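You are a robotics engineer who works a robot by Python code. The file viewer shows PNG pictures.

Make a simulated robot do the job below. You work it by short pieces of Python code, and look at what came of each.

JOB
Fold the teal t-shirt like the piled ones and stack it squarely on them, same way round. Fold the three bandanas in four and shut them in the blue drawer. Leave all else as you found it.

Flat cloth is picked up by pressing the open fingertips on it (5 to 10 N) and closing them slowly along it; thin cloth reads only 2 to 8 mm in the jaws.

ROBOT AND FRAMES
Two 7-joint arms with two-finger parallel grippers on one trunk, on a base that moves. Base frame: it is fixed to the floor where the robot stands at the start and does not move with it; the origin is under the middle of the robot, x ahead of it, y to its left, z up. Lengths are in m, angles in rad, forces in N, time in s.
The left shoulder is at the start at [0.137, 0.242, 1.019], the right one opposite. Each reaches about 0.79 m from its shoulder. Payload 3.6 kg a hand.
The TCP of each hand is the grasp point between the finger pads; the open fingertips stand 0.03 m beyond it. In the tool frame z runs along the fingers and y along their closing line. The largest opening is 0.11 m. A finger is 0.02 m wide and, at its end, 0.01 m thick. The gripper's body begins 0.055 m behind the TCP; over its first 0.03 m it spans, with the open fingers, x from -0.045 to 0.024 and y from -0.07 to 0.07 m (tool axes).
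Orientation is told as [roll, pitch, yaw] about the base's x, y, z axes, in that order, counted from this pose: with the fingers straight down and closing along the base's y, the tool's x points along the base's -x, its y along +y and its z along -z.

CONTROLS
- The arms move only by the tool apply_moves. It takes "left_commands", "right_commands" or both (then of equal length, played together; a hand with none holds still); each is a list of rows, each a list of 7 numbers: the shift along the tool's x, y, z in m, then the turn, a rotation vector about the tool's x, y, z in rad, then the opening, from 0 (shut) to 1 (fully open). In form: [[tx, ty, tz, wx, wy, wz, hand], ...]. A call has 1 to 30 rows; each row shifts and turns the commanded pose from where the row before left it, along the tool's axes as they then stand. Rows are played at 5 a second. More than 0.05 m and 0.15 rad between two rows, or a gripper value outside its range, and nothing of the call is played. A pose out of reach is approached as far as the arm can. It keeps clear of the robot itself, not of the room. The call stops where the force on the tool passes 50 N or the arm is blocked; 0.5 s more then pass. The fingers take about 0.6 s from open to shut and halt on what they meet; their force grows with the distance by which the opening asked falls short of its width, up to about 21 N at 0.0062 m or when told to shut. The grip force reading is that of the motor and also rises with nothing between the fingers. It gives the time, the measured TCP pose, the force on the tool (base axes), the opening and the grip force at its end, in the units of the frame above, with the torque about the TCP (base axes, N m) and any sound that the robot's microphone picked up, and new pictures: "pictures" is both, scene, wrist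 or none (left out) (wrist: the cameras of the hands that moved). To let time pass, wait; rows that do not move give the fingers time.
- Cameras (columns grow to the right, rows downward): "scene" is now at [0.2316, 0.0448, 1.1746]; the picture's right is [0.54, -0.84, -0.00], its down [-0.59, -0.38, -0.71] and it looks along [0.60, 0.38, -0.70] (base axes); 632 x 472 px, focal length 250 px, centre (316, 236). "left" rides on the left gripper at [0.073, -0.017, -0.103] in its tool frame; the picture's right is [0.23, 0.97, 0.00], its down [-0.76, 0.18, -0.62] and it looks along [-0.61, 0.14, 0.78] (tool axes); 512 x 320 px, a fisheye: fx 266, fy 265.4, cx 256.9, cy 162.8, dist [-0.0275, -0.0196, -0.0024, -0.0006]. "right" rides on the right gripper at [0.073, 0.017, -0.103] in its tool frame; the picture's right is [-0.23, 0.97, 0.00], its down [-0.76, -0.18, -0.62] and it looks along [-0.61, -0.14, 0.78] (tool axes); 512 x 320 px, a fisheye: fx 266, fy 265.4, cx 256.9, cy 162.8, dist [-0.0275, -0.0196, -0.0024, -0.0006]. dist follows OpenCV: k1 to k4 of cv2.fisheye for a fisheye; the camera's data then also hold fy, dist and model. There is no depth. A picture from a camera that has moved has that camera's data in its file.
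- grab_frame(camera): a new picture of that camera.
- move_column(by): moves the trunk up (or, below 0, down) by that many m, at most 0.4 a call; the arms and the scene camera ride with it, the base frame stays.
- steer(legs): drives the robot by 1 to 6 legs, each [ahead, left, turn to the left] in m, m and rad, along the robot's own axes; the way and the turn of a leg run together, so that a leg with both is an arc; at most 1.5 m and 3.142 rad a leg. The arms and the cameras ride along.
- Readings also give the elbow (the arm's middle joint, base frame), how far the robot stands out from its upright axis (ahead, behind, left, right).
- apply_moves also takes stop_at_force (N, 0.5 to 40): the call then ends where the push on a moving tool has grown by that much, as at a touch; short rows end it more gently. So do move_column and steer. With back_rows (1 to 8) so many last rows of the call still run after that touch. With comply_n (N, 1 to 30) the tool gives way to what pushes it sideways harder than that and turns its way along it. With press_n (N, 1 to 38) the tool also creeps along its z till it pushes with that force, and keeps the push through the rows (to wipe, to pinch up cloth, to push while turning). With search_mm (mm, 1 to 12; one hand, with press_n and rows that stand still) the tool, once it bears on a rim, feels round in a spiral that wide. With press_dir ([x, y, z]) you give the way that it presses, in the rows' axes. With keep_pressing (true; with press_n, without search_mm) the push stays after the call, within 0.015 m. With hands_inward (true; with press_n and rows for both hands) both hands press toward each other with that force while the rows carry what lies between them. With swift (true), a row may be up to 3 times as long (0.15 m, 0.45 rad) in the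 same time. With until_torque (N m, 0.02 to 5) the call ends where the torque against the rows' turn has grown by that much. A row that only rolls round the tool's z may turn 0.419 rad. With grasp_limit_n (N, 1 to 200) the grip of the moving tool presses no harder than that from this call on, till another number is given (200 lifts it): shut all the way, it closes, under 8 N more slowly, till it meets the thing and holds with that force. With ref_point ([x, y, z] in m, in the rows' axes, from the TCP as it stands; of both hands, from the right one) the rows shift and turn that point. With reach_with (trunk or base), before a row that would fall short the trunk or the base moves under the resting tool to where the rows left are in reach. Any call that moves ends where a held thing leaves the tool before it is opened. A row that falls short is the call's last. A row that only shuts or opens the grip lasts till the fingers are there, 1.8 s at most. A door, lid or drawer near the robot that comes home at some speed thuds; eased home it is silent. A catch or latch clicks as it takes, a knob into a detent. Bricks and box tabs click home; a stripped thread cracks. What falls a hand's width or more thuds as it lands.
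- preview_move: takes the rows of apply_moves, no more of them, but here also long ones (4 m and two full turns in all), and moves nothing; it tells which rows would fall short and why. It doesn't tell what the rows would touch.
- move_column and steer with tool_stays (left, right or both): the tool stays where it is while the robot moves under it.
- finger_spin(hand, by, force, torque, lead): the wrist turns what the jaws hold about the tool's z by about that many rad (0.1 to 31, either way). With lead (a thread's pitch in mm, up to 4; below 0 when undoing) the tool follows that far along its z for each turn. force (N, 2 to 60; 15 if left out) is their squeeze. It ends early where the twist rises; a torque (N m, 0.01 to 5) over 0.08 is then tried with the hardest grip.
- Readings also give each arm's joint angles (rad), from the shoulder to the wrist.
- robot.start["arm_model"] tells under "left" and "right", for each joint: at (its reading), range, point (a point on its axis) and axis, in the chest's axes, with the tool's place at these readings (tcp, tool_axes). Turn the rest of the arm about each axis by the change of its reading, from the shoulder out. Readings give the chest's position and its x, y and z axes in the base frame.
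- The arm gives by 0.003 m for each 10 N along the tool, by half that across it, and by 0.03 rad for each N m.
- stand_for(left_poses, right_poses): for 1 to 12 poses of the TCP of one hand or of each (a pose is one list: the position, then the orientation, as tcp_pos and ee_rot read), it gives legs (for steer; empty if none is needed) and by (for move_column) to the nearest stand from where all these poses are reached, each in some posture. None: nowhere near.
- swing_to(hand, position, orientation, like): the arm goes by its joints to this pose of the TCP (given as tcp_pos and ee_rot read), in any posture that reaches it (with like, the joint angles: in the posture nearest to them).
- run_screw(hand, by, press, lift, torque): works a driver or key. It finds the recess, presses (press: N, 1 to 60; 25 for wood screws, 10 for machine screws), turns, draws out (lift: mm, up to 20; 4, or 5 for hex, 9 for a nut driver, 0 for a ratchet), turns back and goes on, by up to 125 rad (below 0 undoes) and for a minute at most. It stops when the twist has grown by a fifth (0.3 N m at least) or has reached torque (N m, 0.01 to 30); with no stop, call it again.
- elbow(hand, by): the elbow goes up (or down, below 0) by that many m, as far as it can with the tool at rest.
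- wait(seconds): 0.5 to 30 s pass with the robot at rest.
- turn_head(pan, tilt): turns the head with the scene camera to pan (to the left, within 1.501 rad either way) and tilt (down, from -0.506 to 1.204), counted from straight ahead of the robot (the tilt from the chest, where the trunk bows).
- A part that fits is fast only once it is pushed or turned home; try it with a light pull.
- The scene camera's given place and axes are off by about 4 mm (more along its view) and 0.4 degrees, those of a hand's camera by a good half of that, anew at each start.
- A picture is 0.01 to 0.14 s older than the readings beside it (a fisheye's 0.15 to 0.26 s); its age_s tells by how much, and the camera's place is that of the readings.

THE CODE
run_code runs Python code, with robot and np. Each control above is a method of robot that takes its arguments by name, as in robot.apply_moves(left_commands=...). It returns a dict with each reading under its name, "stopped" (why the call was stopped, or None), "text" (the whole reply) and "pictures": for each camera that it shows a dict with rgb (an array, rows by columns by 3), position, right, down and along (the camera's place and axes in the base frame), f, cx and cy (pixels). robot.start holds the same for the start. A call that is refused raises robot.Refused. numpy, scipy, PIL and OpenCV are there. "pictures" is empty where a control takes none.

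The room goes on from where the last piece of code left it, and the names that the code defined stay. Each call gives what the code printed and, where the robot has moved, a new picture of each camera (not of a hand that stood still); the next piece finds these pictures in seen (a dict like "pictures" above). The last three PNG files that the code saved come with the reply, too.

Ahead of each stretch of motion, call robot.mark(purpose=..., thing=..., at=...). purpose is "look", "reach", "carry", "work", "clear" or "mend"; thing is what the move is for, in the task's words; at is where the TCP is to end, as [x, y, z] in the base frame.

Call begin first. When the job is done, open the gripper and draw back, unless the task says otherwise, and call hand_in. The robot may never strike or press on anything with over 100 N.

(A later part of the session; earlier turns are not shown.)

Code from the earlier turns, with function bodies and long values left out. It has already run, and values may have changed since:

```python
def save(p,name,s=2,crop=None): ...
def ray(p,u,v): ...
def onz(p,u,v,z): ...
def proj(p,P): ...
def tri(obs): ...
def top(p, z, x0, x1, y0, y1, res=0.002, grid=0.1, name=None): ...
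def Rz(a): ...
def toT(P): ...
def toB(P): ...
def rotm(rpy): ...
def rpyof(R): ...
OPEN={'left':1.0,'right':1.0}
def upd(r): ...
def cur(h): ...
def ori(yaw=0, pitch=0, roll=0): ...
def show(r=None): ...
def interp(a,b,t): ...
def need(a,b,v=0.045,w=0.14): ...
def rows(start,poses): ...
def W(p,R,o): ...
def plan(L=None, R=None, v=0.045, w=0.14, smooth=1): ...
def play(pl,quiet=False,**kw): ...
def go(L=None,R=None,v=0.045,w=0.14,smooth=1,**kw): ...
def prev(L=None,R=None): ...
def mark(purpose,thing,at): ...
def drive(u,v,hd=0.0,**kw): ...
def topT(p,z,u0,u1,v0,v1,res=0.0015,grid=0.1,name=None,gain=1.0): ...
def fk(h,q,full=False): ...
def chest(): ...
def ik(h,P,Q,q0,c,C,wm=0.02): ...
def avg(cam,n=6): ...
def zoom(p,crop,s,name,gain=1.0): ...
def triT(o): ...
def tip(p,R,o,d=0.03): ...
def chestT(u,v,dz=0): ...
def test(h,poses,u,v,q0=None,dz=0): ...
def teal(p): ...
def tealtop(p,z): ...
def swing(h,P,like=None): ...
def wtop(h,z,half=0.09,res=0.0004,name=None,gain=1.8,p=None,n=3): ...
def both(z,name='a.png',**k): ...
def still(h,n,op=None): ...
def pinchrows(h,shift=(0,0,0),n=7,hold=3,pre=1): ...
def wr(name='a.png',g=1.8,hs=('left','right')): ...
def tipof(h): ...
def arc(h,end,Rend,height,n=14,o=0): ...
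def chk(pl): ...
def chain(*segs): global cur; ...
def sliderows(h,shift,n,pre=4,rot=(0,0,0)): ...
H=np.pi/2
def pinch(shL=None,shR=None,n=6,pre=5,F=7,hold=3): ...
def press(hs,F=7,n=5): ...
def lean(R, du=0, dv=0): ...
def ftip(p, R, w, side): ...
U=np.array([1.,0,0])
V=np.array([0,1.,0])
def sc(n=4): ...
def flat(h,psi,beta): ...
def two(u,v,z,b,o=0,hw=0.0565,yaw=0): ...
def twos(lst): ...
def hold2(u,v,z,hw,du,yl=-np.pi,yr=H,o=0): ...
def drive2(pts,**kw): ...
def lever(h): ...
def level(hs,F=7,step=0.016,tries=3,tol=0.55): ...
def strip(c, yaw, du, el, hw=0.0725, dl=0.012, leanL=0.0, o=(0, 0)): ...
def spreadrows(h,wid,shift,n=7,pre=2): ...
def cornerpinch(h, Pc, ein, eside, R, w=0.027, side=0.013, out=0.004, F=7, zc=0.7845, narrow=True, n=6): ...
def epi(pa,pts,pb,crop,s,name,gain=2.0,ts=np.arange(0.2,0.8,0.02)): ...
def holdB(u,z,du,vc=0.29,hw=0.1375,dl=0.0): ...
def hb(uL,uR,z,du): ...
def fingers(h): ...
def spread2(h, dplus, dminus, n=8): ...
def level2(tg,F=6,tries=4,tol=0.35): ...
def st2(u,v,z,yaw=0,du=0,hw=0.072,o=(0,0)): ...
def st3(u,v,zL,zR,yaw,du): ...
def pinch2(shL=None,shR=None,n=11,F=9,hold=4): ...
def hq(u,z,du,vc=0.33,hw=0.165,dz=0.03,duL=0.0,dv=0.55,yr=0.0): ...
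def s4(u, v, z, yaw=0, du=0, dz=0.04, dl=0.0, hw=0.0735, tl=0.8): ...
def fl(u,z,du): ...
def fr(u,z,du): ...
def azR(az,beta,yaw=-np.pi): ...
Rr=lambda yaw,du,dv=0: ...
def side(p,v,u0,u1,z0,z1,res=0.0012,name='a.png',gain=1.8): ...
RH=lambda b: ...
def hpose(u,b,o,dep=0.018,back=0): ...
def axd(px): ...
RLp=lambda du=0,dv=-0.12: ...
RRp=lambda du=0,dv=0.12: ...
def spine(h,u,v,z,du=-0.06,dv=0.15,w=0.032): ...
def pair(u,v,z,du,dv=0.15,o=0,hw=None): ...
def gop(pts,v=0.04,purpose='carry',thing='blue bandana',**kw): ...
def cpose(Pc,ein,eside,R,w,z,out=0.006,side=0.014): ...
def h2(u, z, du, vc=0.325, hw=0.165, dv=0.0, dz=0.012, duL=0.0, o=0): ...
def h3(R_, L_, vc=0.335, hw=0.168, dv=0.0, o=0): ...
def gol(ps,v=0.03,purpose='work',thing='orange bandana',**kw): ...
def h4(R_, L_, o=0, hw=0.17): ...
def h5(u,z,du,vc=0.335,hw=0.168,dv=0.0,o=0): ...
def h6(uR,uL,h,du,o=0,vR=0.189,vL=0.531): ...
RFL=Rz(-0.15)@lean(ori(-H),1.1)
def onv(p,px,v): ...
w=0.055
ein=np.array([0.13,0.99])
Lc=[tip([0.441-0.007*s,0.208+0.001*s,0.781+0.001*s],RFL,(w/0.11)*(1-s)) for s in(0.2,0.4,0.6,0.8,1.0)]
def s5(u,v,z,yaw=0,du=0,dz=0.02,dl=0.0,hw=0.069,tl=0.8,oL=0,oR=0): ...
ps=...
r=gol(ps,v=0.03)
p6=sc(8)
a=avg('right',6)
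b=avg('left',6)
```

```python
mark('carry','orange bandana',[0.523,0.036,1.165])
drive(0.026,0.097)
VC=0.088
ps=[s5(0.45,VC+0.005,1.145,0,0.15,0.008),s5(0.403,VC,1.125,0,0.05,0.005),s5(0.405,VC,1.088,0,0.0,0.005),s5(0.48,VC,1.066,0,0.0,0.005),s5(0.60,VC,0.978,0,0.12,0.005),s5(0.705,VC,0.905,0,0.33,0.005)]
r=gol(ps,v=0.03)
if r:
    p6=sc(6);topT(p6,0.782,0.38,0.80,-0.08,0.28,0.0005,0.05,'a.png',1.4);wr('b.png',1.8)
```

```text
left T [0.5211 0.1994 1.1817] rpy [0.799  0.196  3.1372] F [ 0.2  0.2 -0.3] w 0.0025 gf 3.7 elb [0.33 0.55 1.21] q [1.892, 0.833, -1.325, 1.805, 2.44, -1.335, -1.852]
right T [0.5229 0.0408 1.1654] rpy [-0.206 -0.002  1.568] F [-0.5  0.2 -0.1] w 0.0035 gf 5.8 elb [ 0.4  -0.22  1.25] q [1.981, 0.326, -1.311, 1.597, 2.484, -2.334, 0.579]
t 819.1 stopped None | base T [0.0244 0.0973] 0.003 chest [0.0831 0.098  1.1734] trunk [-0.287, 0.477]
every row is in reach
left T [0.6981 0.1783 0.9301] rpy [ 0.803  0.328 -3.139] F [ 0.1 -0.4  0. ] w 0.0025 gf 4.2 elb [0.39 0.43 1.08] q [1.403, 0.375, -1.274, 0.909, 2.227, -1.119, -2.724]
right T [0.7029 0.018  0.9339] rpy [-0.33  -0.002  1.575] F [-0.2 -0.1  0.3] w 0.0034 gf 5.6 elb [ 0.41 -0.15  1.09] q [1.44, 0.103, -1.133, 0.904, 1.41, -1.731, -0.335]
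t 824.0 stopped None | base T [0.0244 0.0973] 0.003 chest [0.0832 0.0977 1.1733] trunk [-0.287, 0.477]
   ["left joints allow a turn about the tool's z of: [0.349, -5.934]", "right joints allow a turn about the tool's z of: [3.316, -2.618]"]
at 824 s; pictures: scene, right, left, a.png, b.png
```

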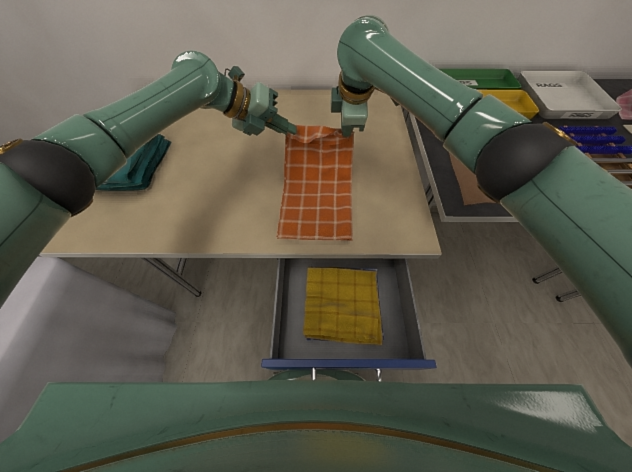

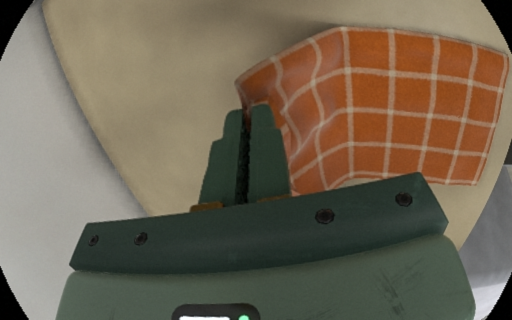

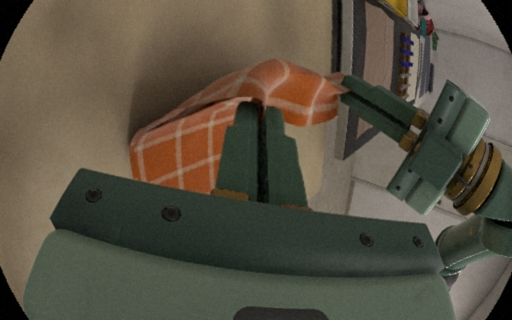

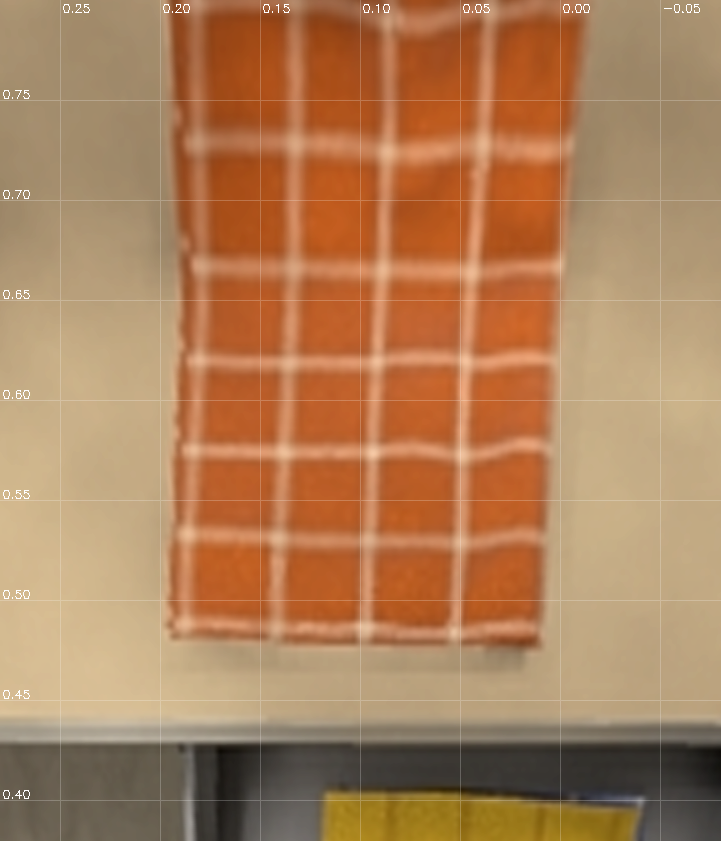

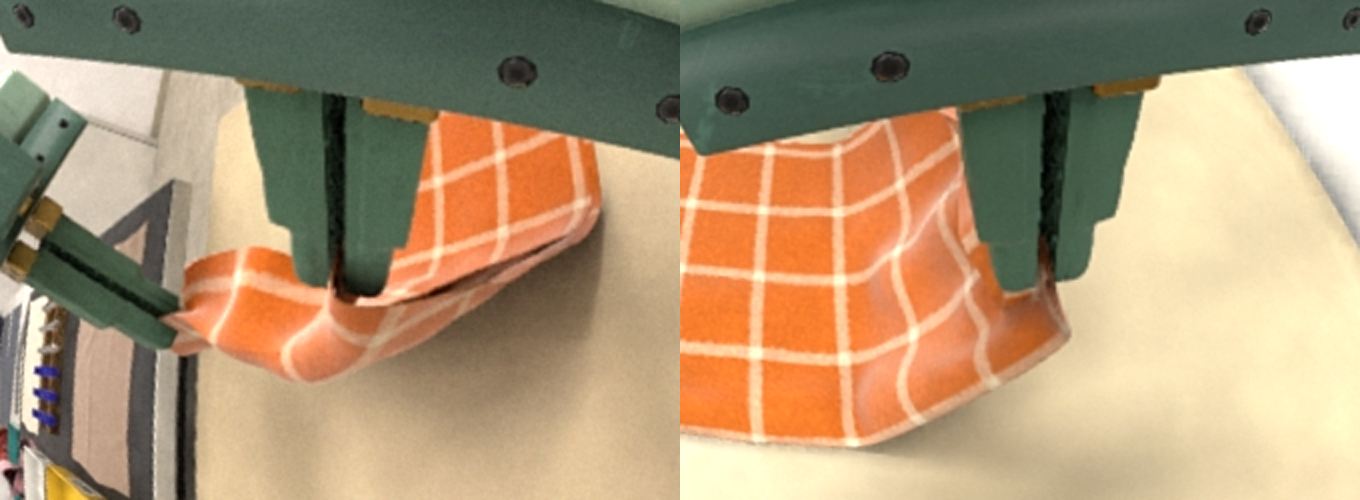

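```python
import inspect
print(tipof('left'),tipof('right'))
```

```text
[0.7048 0.1568 0.9104] [0.7126 0.0181 0.9055]
at 824 s; pictures: none, as the robot has not moved
```

```python
p=sc();save(p,'a.png',2)
topT(p,0.783,0.40,0.85,-0.15,0.35,0.0006,0.05,'b.png',1.2)
wr('c.png')
show()
```

```text
left T [0.6981 0.1783 0.9301] rpy [ 0.803  0.328 -3.139] F [ 0.1 -0.4  0. ] w 0.0025 gf 4.2 elb [0.39 0.43 1.08] q [1.403, 0.375, -1.274, 0.909, 2.227, -1.119, -2.724]
right T [0.7029 0.018  0.9339] rpy [-0.33  -0.002  1.575] F [-0.2 -0.1  0.3] w 0.0034 gf 5.6 elb [ 0.41 -0.15  1.09] q [1.44, 0.103, -1.133, 0.904, 1.41, -1.731, -0.335]
t 824.0 stopped None | base T [0.0244 0.0973] 0.003 chest [0.0832 0.0977 1.1733] trunk [-0.287, 0.477]
   ["left joints allow a turn about the tool's z of: [0.349, -5.934]", "right joints allow a turn about the tool's z of: [3.316, -2.618]"]
at 824 s; pictures: a.png, b.png, c.png
```

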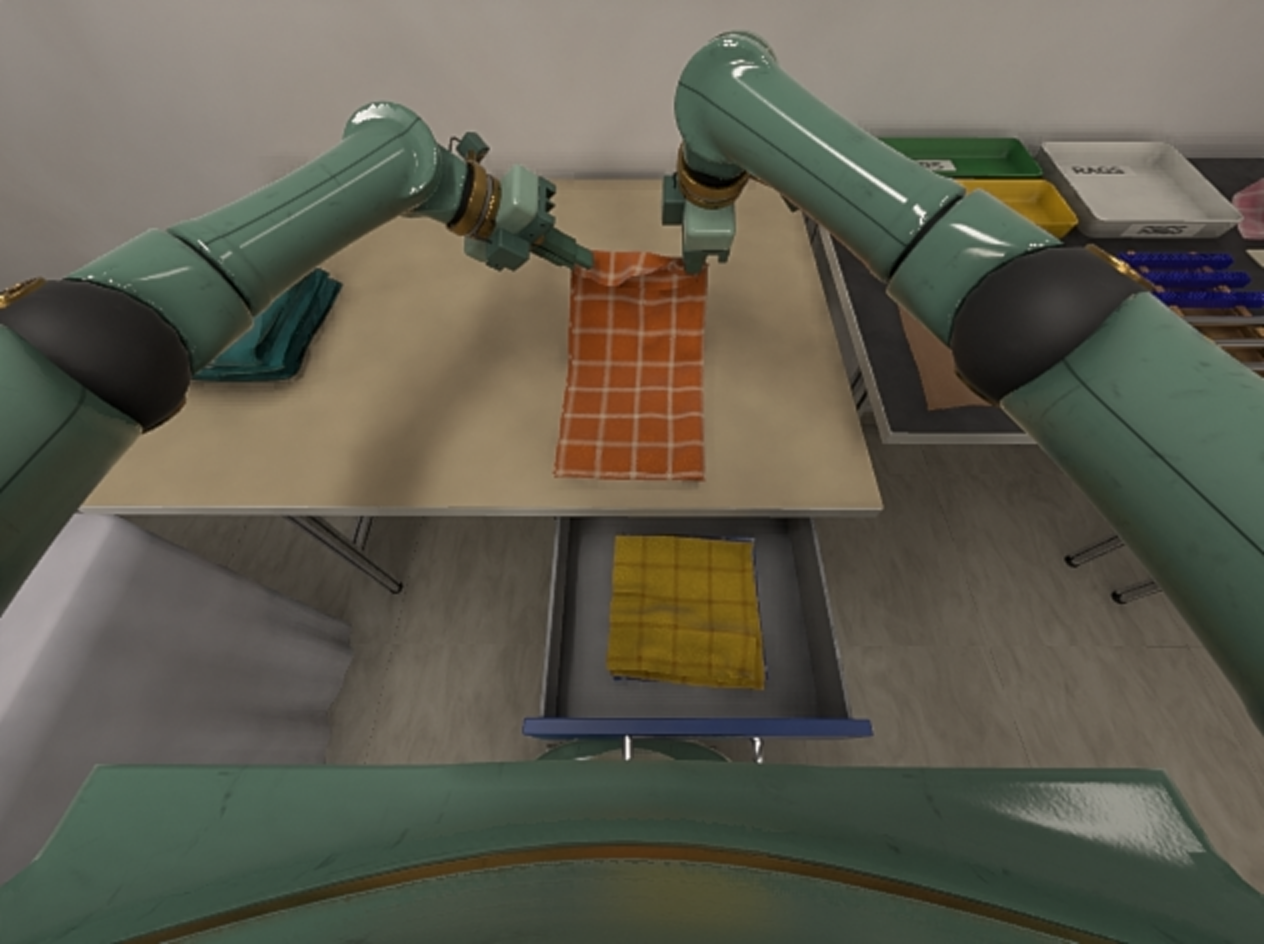

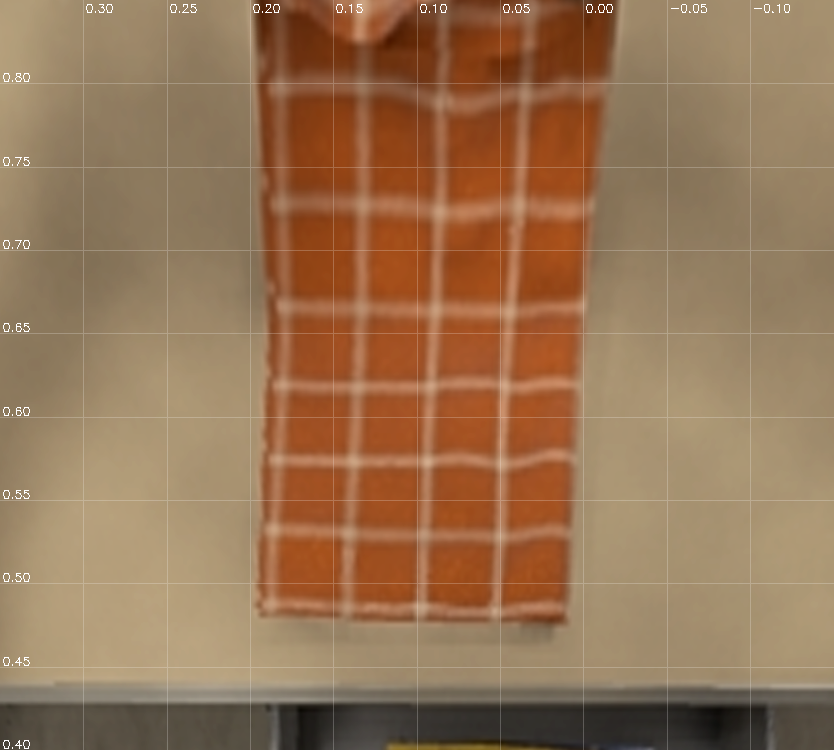

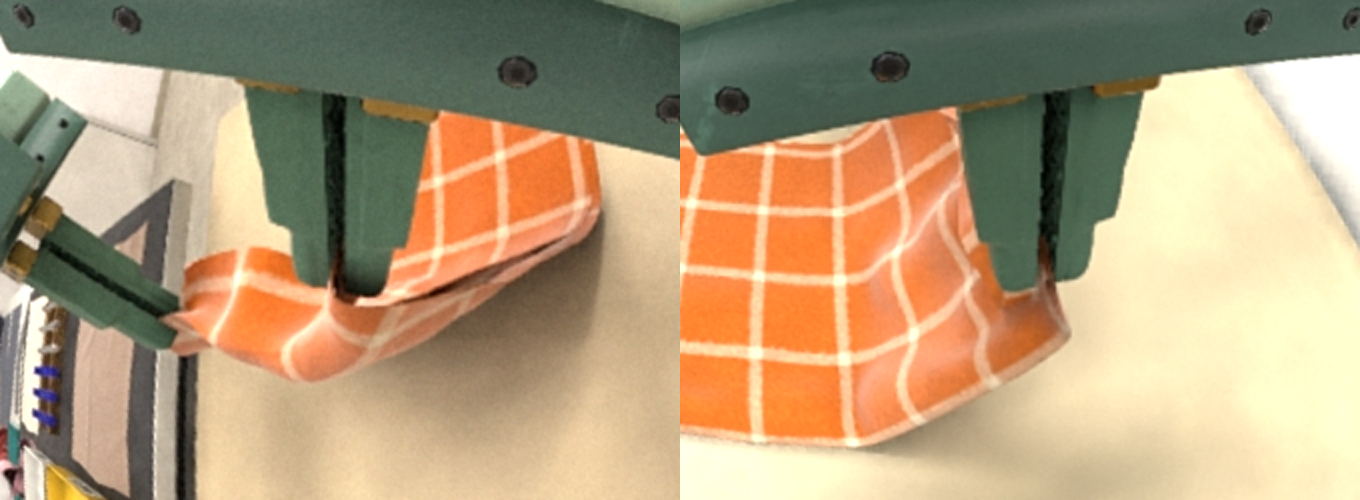

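```python
ps=[]
for th,du,vv in ((0,0.25,0.091),(25,0.15,0.095),(48,0.08,0.099),(64,0.03,0.101),(74,0.0,0.102)):
    a=np.radians(th);r=0.130
    ps.append(s5(0.665-r*np.sin(a),vv,0.785+r*np.cos(a),-0.03*th/74,du,0.022*np.cos(a),0.034*np.sin(a)))
gol(ps,v=0.022)
p=sc();save(p,'a.png',2)
topT(p,0.783,0.40,0.85,-0.15,0.35,0.0006,0.05,'b.png',1.2)
wr('c.png')
print(tipof('left'),tipof('right'))
```

```text
every row is in reach
left T [0.5103 0.1932 0.847 ] rpy [0.799  0.006  3.1112] F [ 0.5 -0.1  0.2] w 0.0025 gf 3.9 elb [0.32 0.53 1.05] q [1.211, 0.756, -1.445, 1.641, 2.107, -0.958, -2.353]
right T [0.5452 0.034  0.8509] rpy [0.002 0.002 1.54 ] F [-0.2 -0.1  0.4] w 0.0034 gf 5.9 elb [ 0.38 -0.2   1.03] q [1.232, 0.274, -1.244, 1.417, 1.751, -2.039, 0.185]
t 827.2 stopped None | base T [0.0244 0.0973] 0.003 chest [0.0837 0.0973 1.1723] trunk [-0.287, 0.477]
   ["left joints allow a turn about the tool's z of: [0.698, -5.934]", "right joints allow a turn about the tool's z of: [2.793, -3.142]"]
[0.5098 0.1718 0.8261] [0.5452 0.0339 0.8209]
at 827 s; pictures: scene, right, left, a.png, b.png, c.png
```

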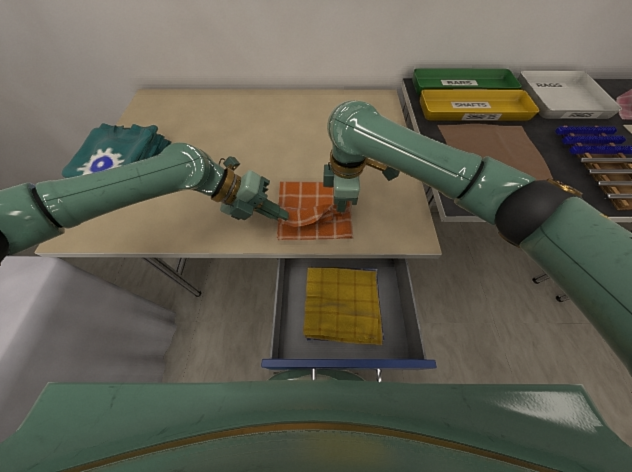

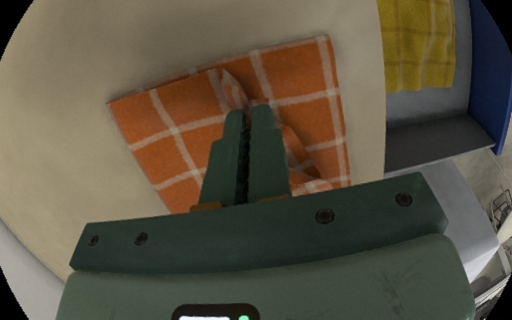

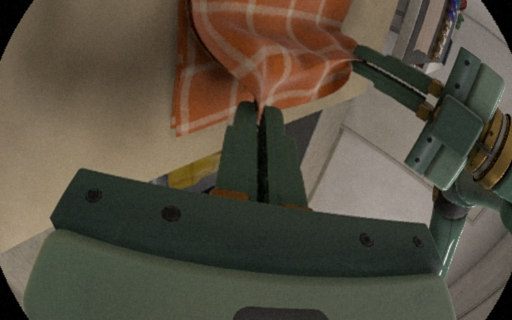

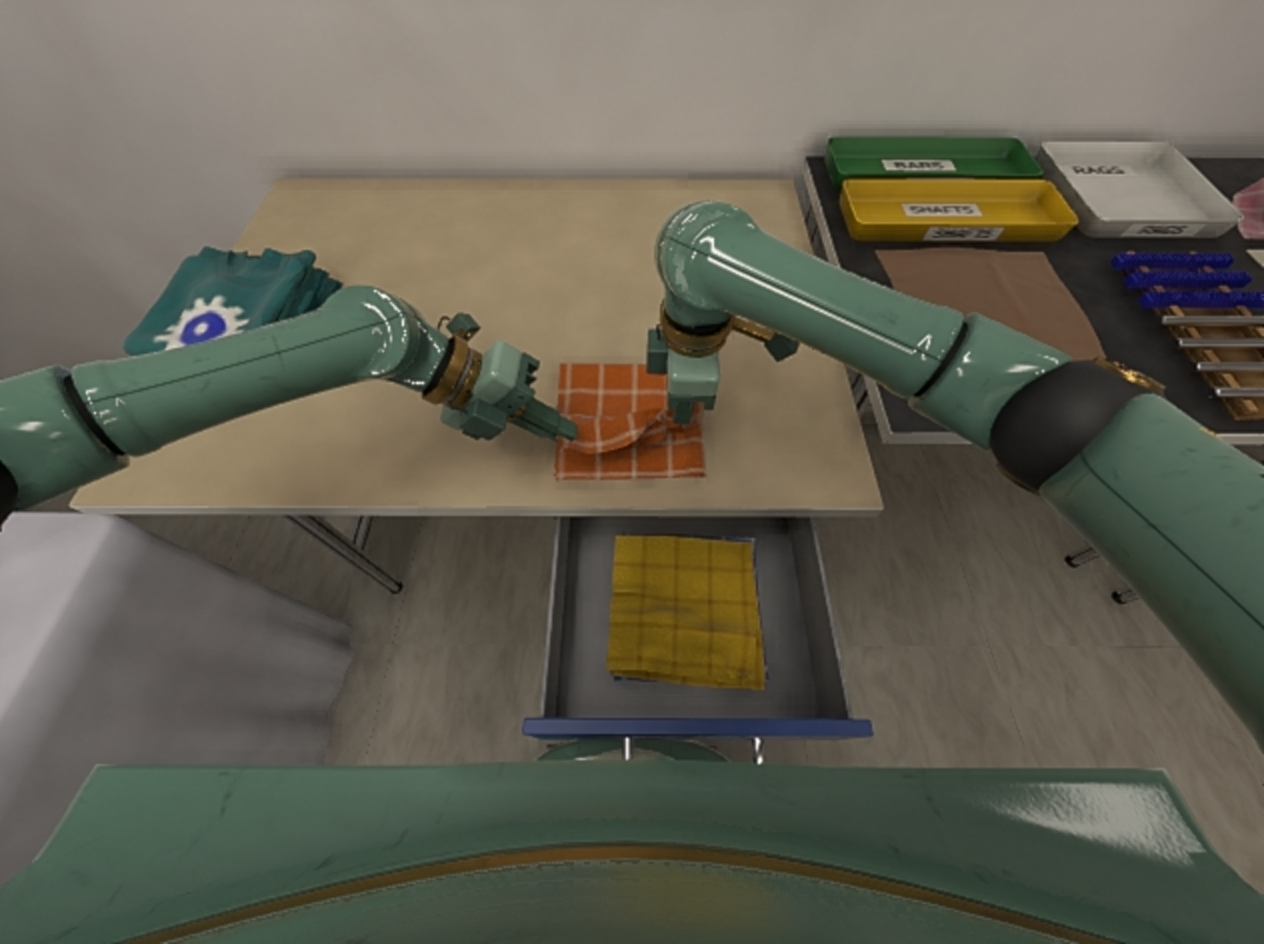

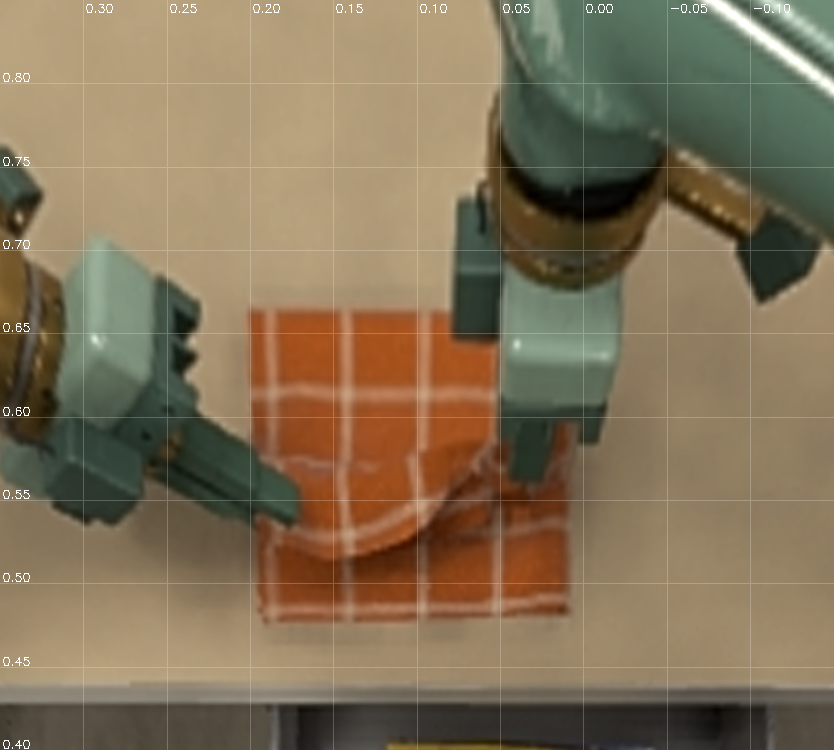

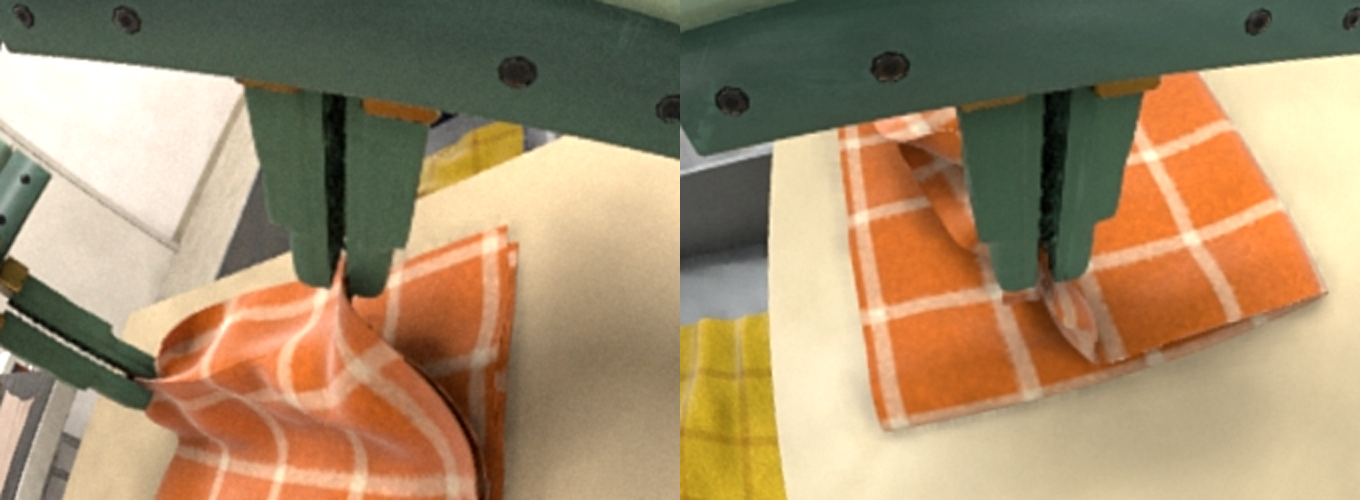

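```python
gol([s5(0.531,0.104,0.803,-0.02,0,0.006,0.036,hw=0.072),s5(0.528,0.105,0.789,-0.02,0,0.007,0.036,hw=0.074)],v=0.015)
p=sc()
topT(p,0.785,0.42,0.72,-0.05,0.27,0.0004,0.05,'b.png',1.2)
wr('c.png')
print(tipof('left'),tipof('right'))
```

```text
every row is in reach
left T [0.4934 0.2016 0.8173] rpy [ 0.799  -0.004   3.1192] F [ 0.7 -0.2  0.1] w 0.0025 gf 3.8 elb [0.31 0.54 1.04] q [1.15, 0.775, -1.471, 1.641, 2.082, -0.894, -2.416]
right T [0.5341 0.0317 0.8204] rpy [0.    0.002 1.551] F [-0.3  0.6  4.4] w 0.0034 gf 5.5 elb [ 0.37 -0.2   1.01] q [1.164, 0.283, -1.253, 1.422, 1.662, -1.974, 0.136]
t 828.4 stopped None | base T [0.0244 0.0973] 0.003 chest [0.0827 0.0977 1.1741] trunk [-0.287, 0.477]
   ["left joints allow a turn about the tool's z of: [0.698, -6.109]", "right joints allow a turn about the tool's z of: [2.793, -3.142]"]
[0.4928 0.1801 0.7964] [0.5341 0.0316 0.7904]
at 828 s; pictures: scene, right, left, b.png, c.png
```

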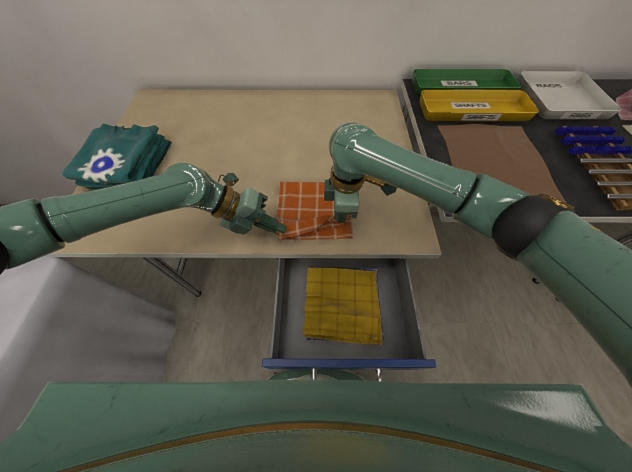

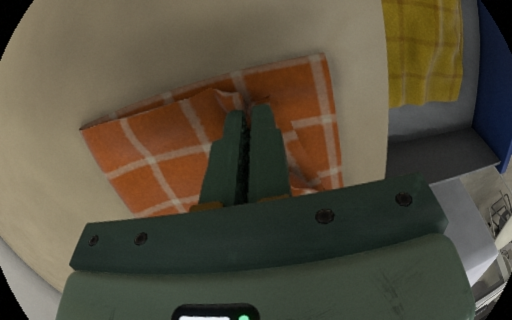

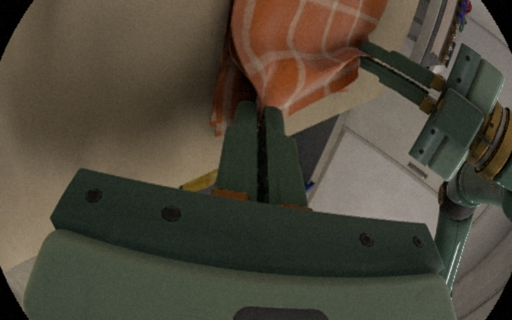

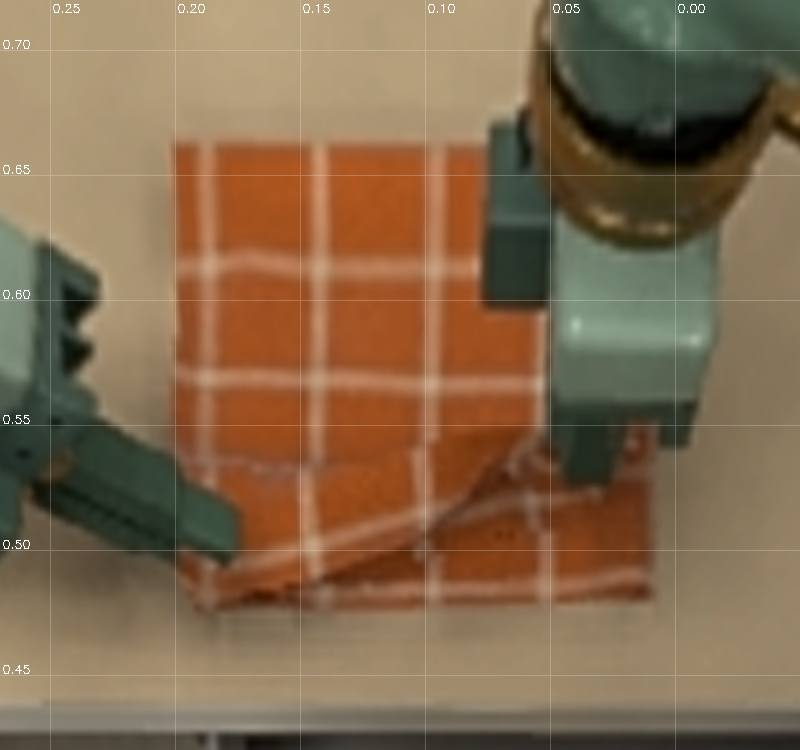

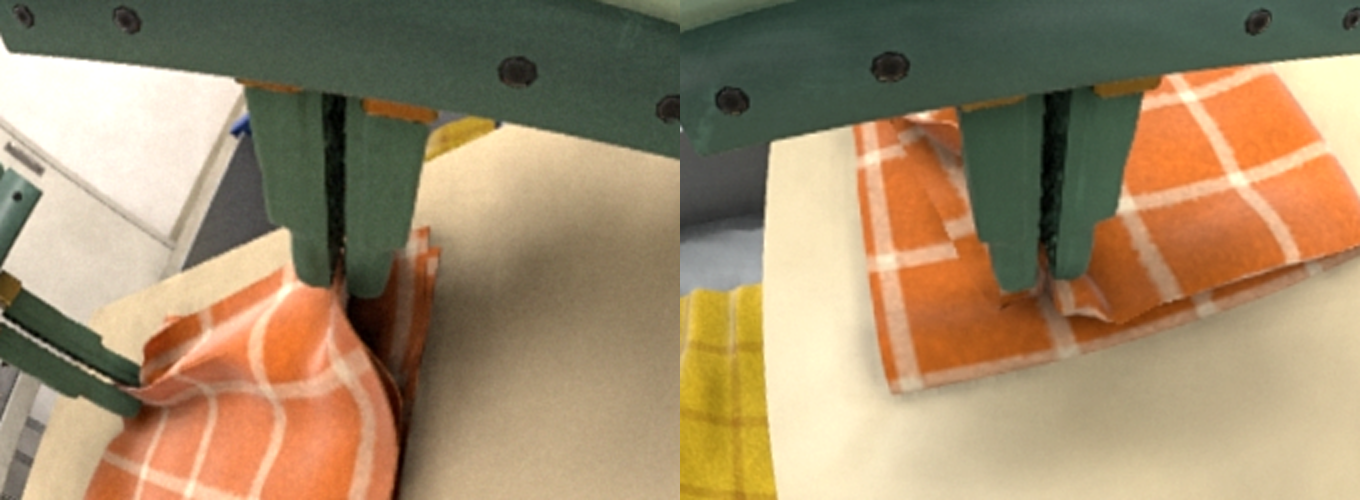

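```python
mark('work','orange bandana',tipof('right')+np.array([-0.015,0,0.03]))
rw,o=spread2('right',(-0.031,-0.004),(0,0),n=8)
r=upd(robot.apply_moves(right_commands=still('right',2)+rw,press_n=6));OPEN['right']=o
show();print(lever('right')[0],fingers('right'))
p=sc()
topT(p,0.785,0.42,0.72,-0.05,0.27,0.0004,0.05,'b.png',1.2)
wr('c.png')
```

```text
left T [0.4934 0.2015 0.8176] rpy [ 0.797  -0.004   3.1182] F [ 0.5 -0.2  0. ] w 0.0025 gf 4.4 elb [0.31 0.54 1.04] q [1.15, 0.775, -1.471, 1.642, 2.082, -0.894, -2.414]
right T [0.5181 0.0286 0.8111] rpy [-0.007 -0.004  1.651] F [1.1 0.5 5.2] w 0.0337 gf 0.0 elb [ 0.36 -0.21  1.01] q [1.129, 0.316, -1.265, 1.497, 1.632, -1.96, 0.068]
t 830.8 stopped None | base T [0.0244 0.0973] 0.003 chest [0.0827 0.0975 1.1741] trunk [-0.287, 0.477]
   ["right joints allow a turn about the tool's z of: [2.967, -2.967]"]
0.27493976515823354 (array([0.4966, 0.027 , 0.7809]), array([0.5401, 0.0305, 0.7813]))
at 831 s; pictures: scene, right, b.png, c.png
```

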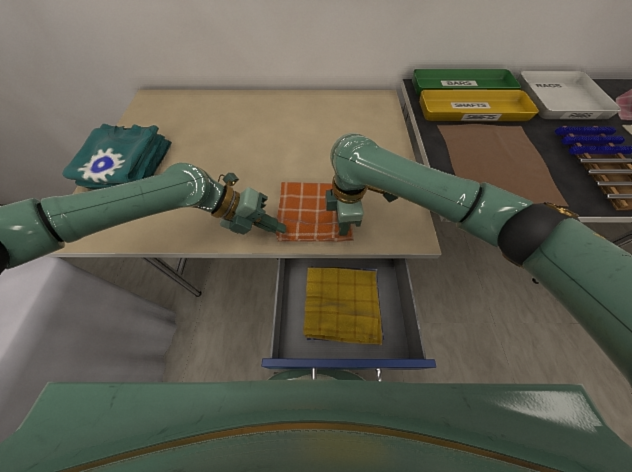

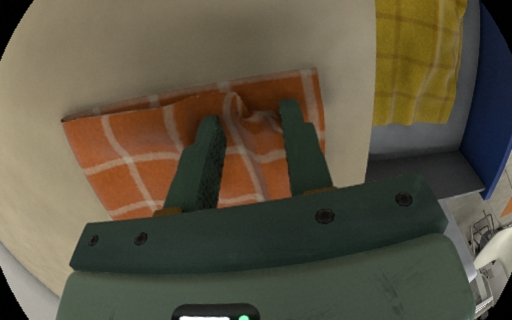

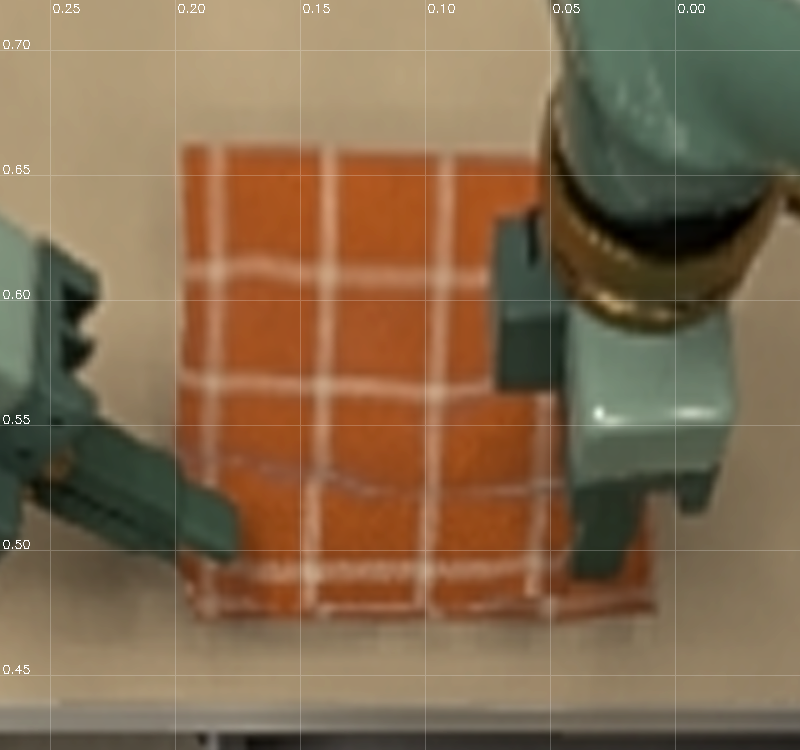

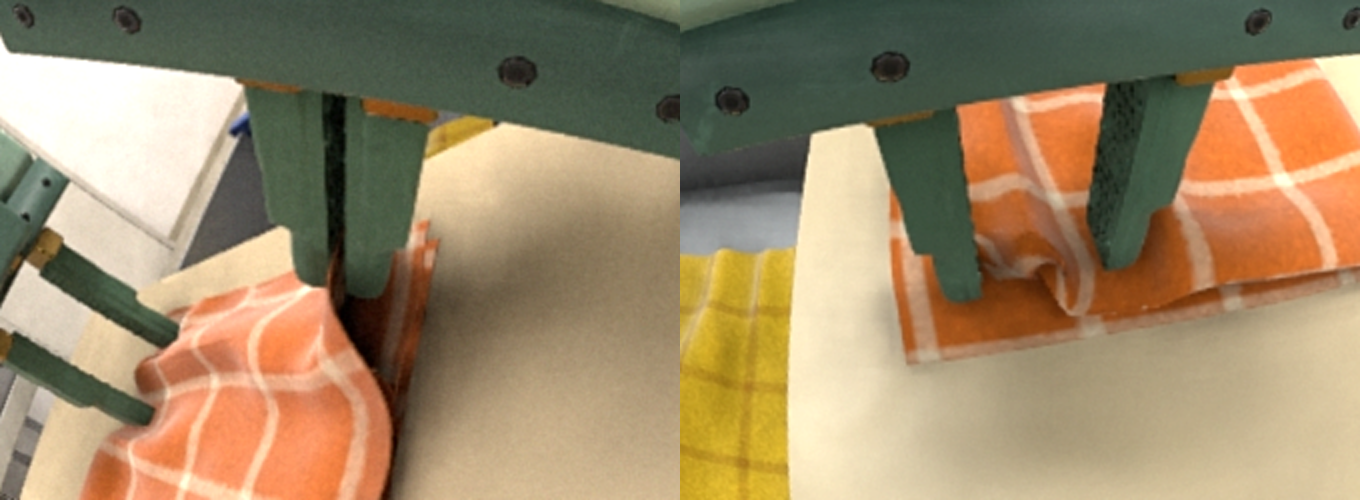

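```python
pr=avg('right',6)
zoom(pr,(170,50,350,190),6,'a.png',1.7)
wtop('right',0.785,half=0.07,res=0.0002,name='b.png',p=pr)
pl_=avg('left',6)
zoom(pl_,(190,0,430,160),5,'c.png',1.7)
```

```text
at 831 s; pictures: a.png, b.png, c.png
```

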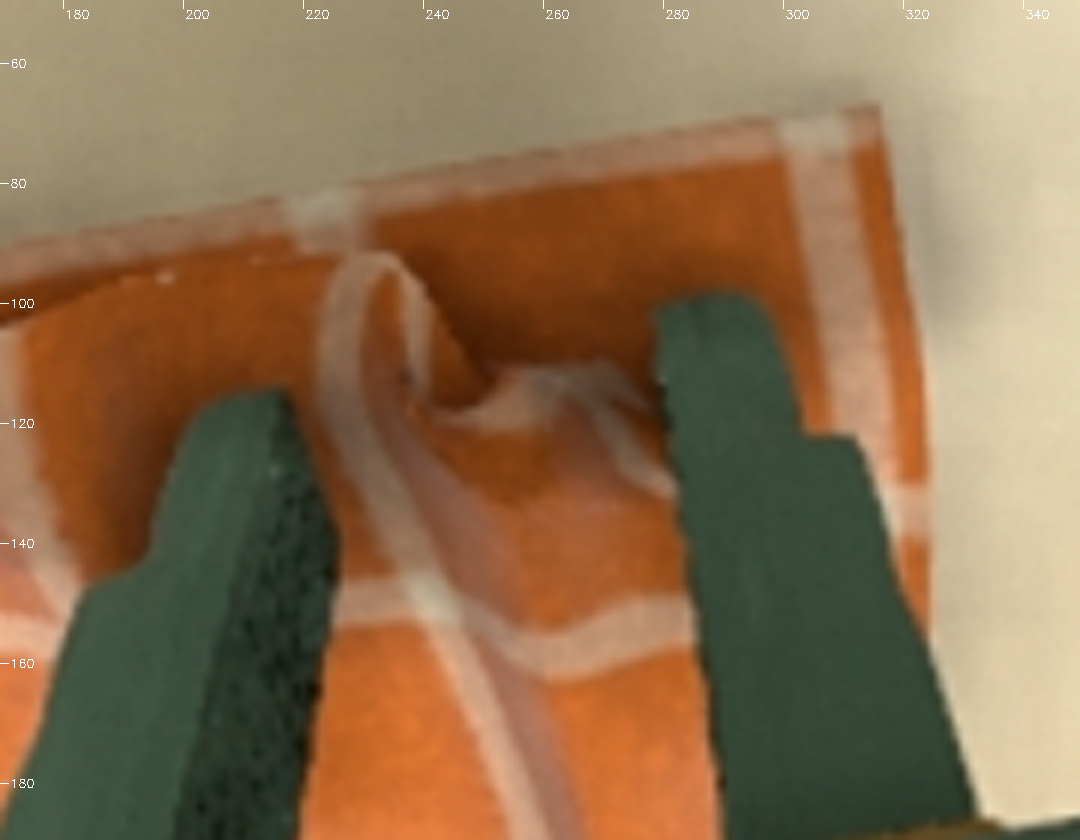

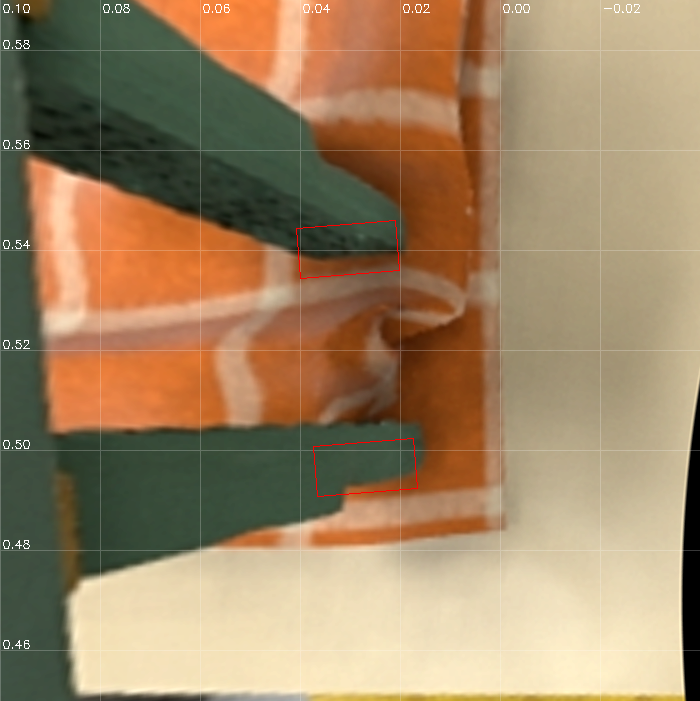

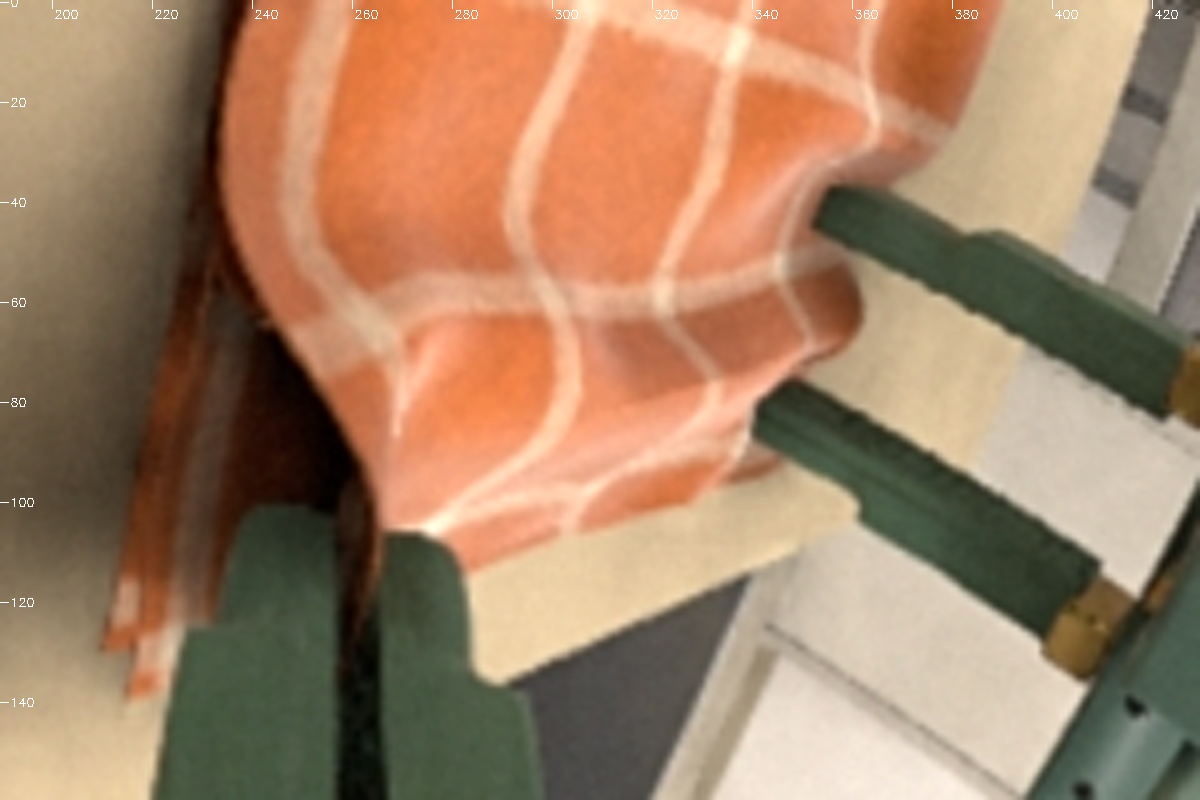

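```python
P,R,o=cur('left');A,B=fingers('left');low=A if A[2]<B[2] else B
print(low)
L=[ftip(low,R,0.016,(0,0,-1)),ftip(low+np.array([0,0.012,0.001]),R,0.018,(0,0,-1)),ftip(low+np.array([0,0.032,0.004]),R,0.018,(0,0,-1)),ftip(low+np.array([0.01,0.06,0.04]),R,0.022,(0,0,-1))]
mark('clear','orange bandana',L[-1][0])
upd(robot.apply_moves(left_commands=rows(cur('left'),[L[0]])+[[0,0,0,0,0,0,L[0][2]]]));OPEN['left']=L[0][2]
P2,R2,o2=cur('right')
Rr=[W(P2,R2,o2),W(P2,R2,o2),W(P2+np.array([0,0,0.028]),R2,o2)]
go(L[1:],Rr,v=0.02)
p=sc()
topT(p,0.785,0.42,0.72,-0.05,0.27,0.0004,0.05,'b.png',1.2)
pr=avg('right',6)
wtop('right',0.785,half=0.07,res=0.0002,name='a.png',p=pr)
wr('c.png')
```

```text
[0.4929 0.1844 0.7922]
left T [0.5035 0.2551 0.8655] rpy [ 0.799  -0.004   3.1192] F [ 0.6 -0.1 -0.2] w 0.0215 gf 0.0 elb [0.29 0.57 1.07] q [1.201, 0.915, -1.395, 1.688, 2.234, -1.047, -2.433]
right T [0.5184 0.0291 0.837 ] rpy [-0.005 -0.002  1.652] F [-0.1 -0.1 -0.1] w 0.0343 gf 0.0 elb [ 0.37 -0.22  1.02] q [1.182, 0.328, -1.269, 1.539, 1.716, -2.018, 0.129]
t 832.8 stopped None | base T [0.0244 0.0973] 0.003 chest [0.083  0.0975 1.174 ] trunk [-0.287, 0.477]
   ["left joints allow a turn about the tool's z of: [0.698, -5.934]", "right joints allow a turn about the tool's z of: [2.967, -3.142]"]
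at 833 s; pictures: scene, right, left, b.png, a.png, c.png
```

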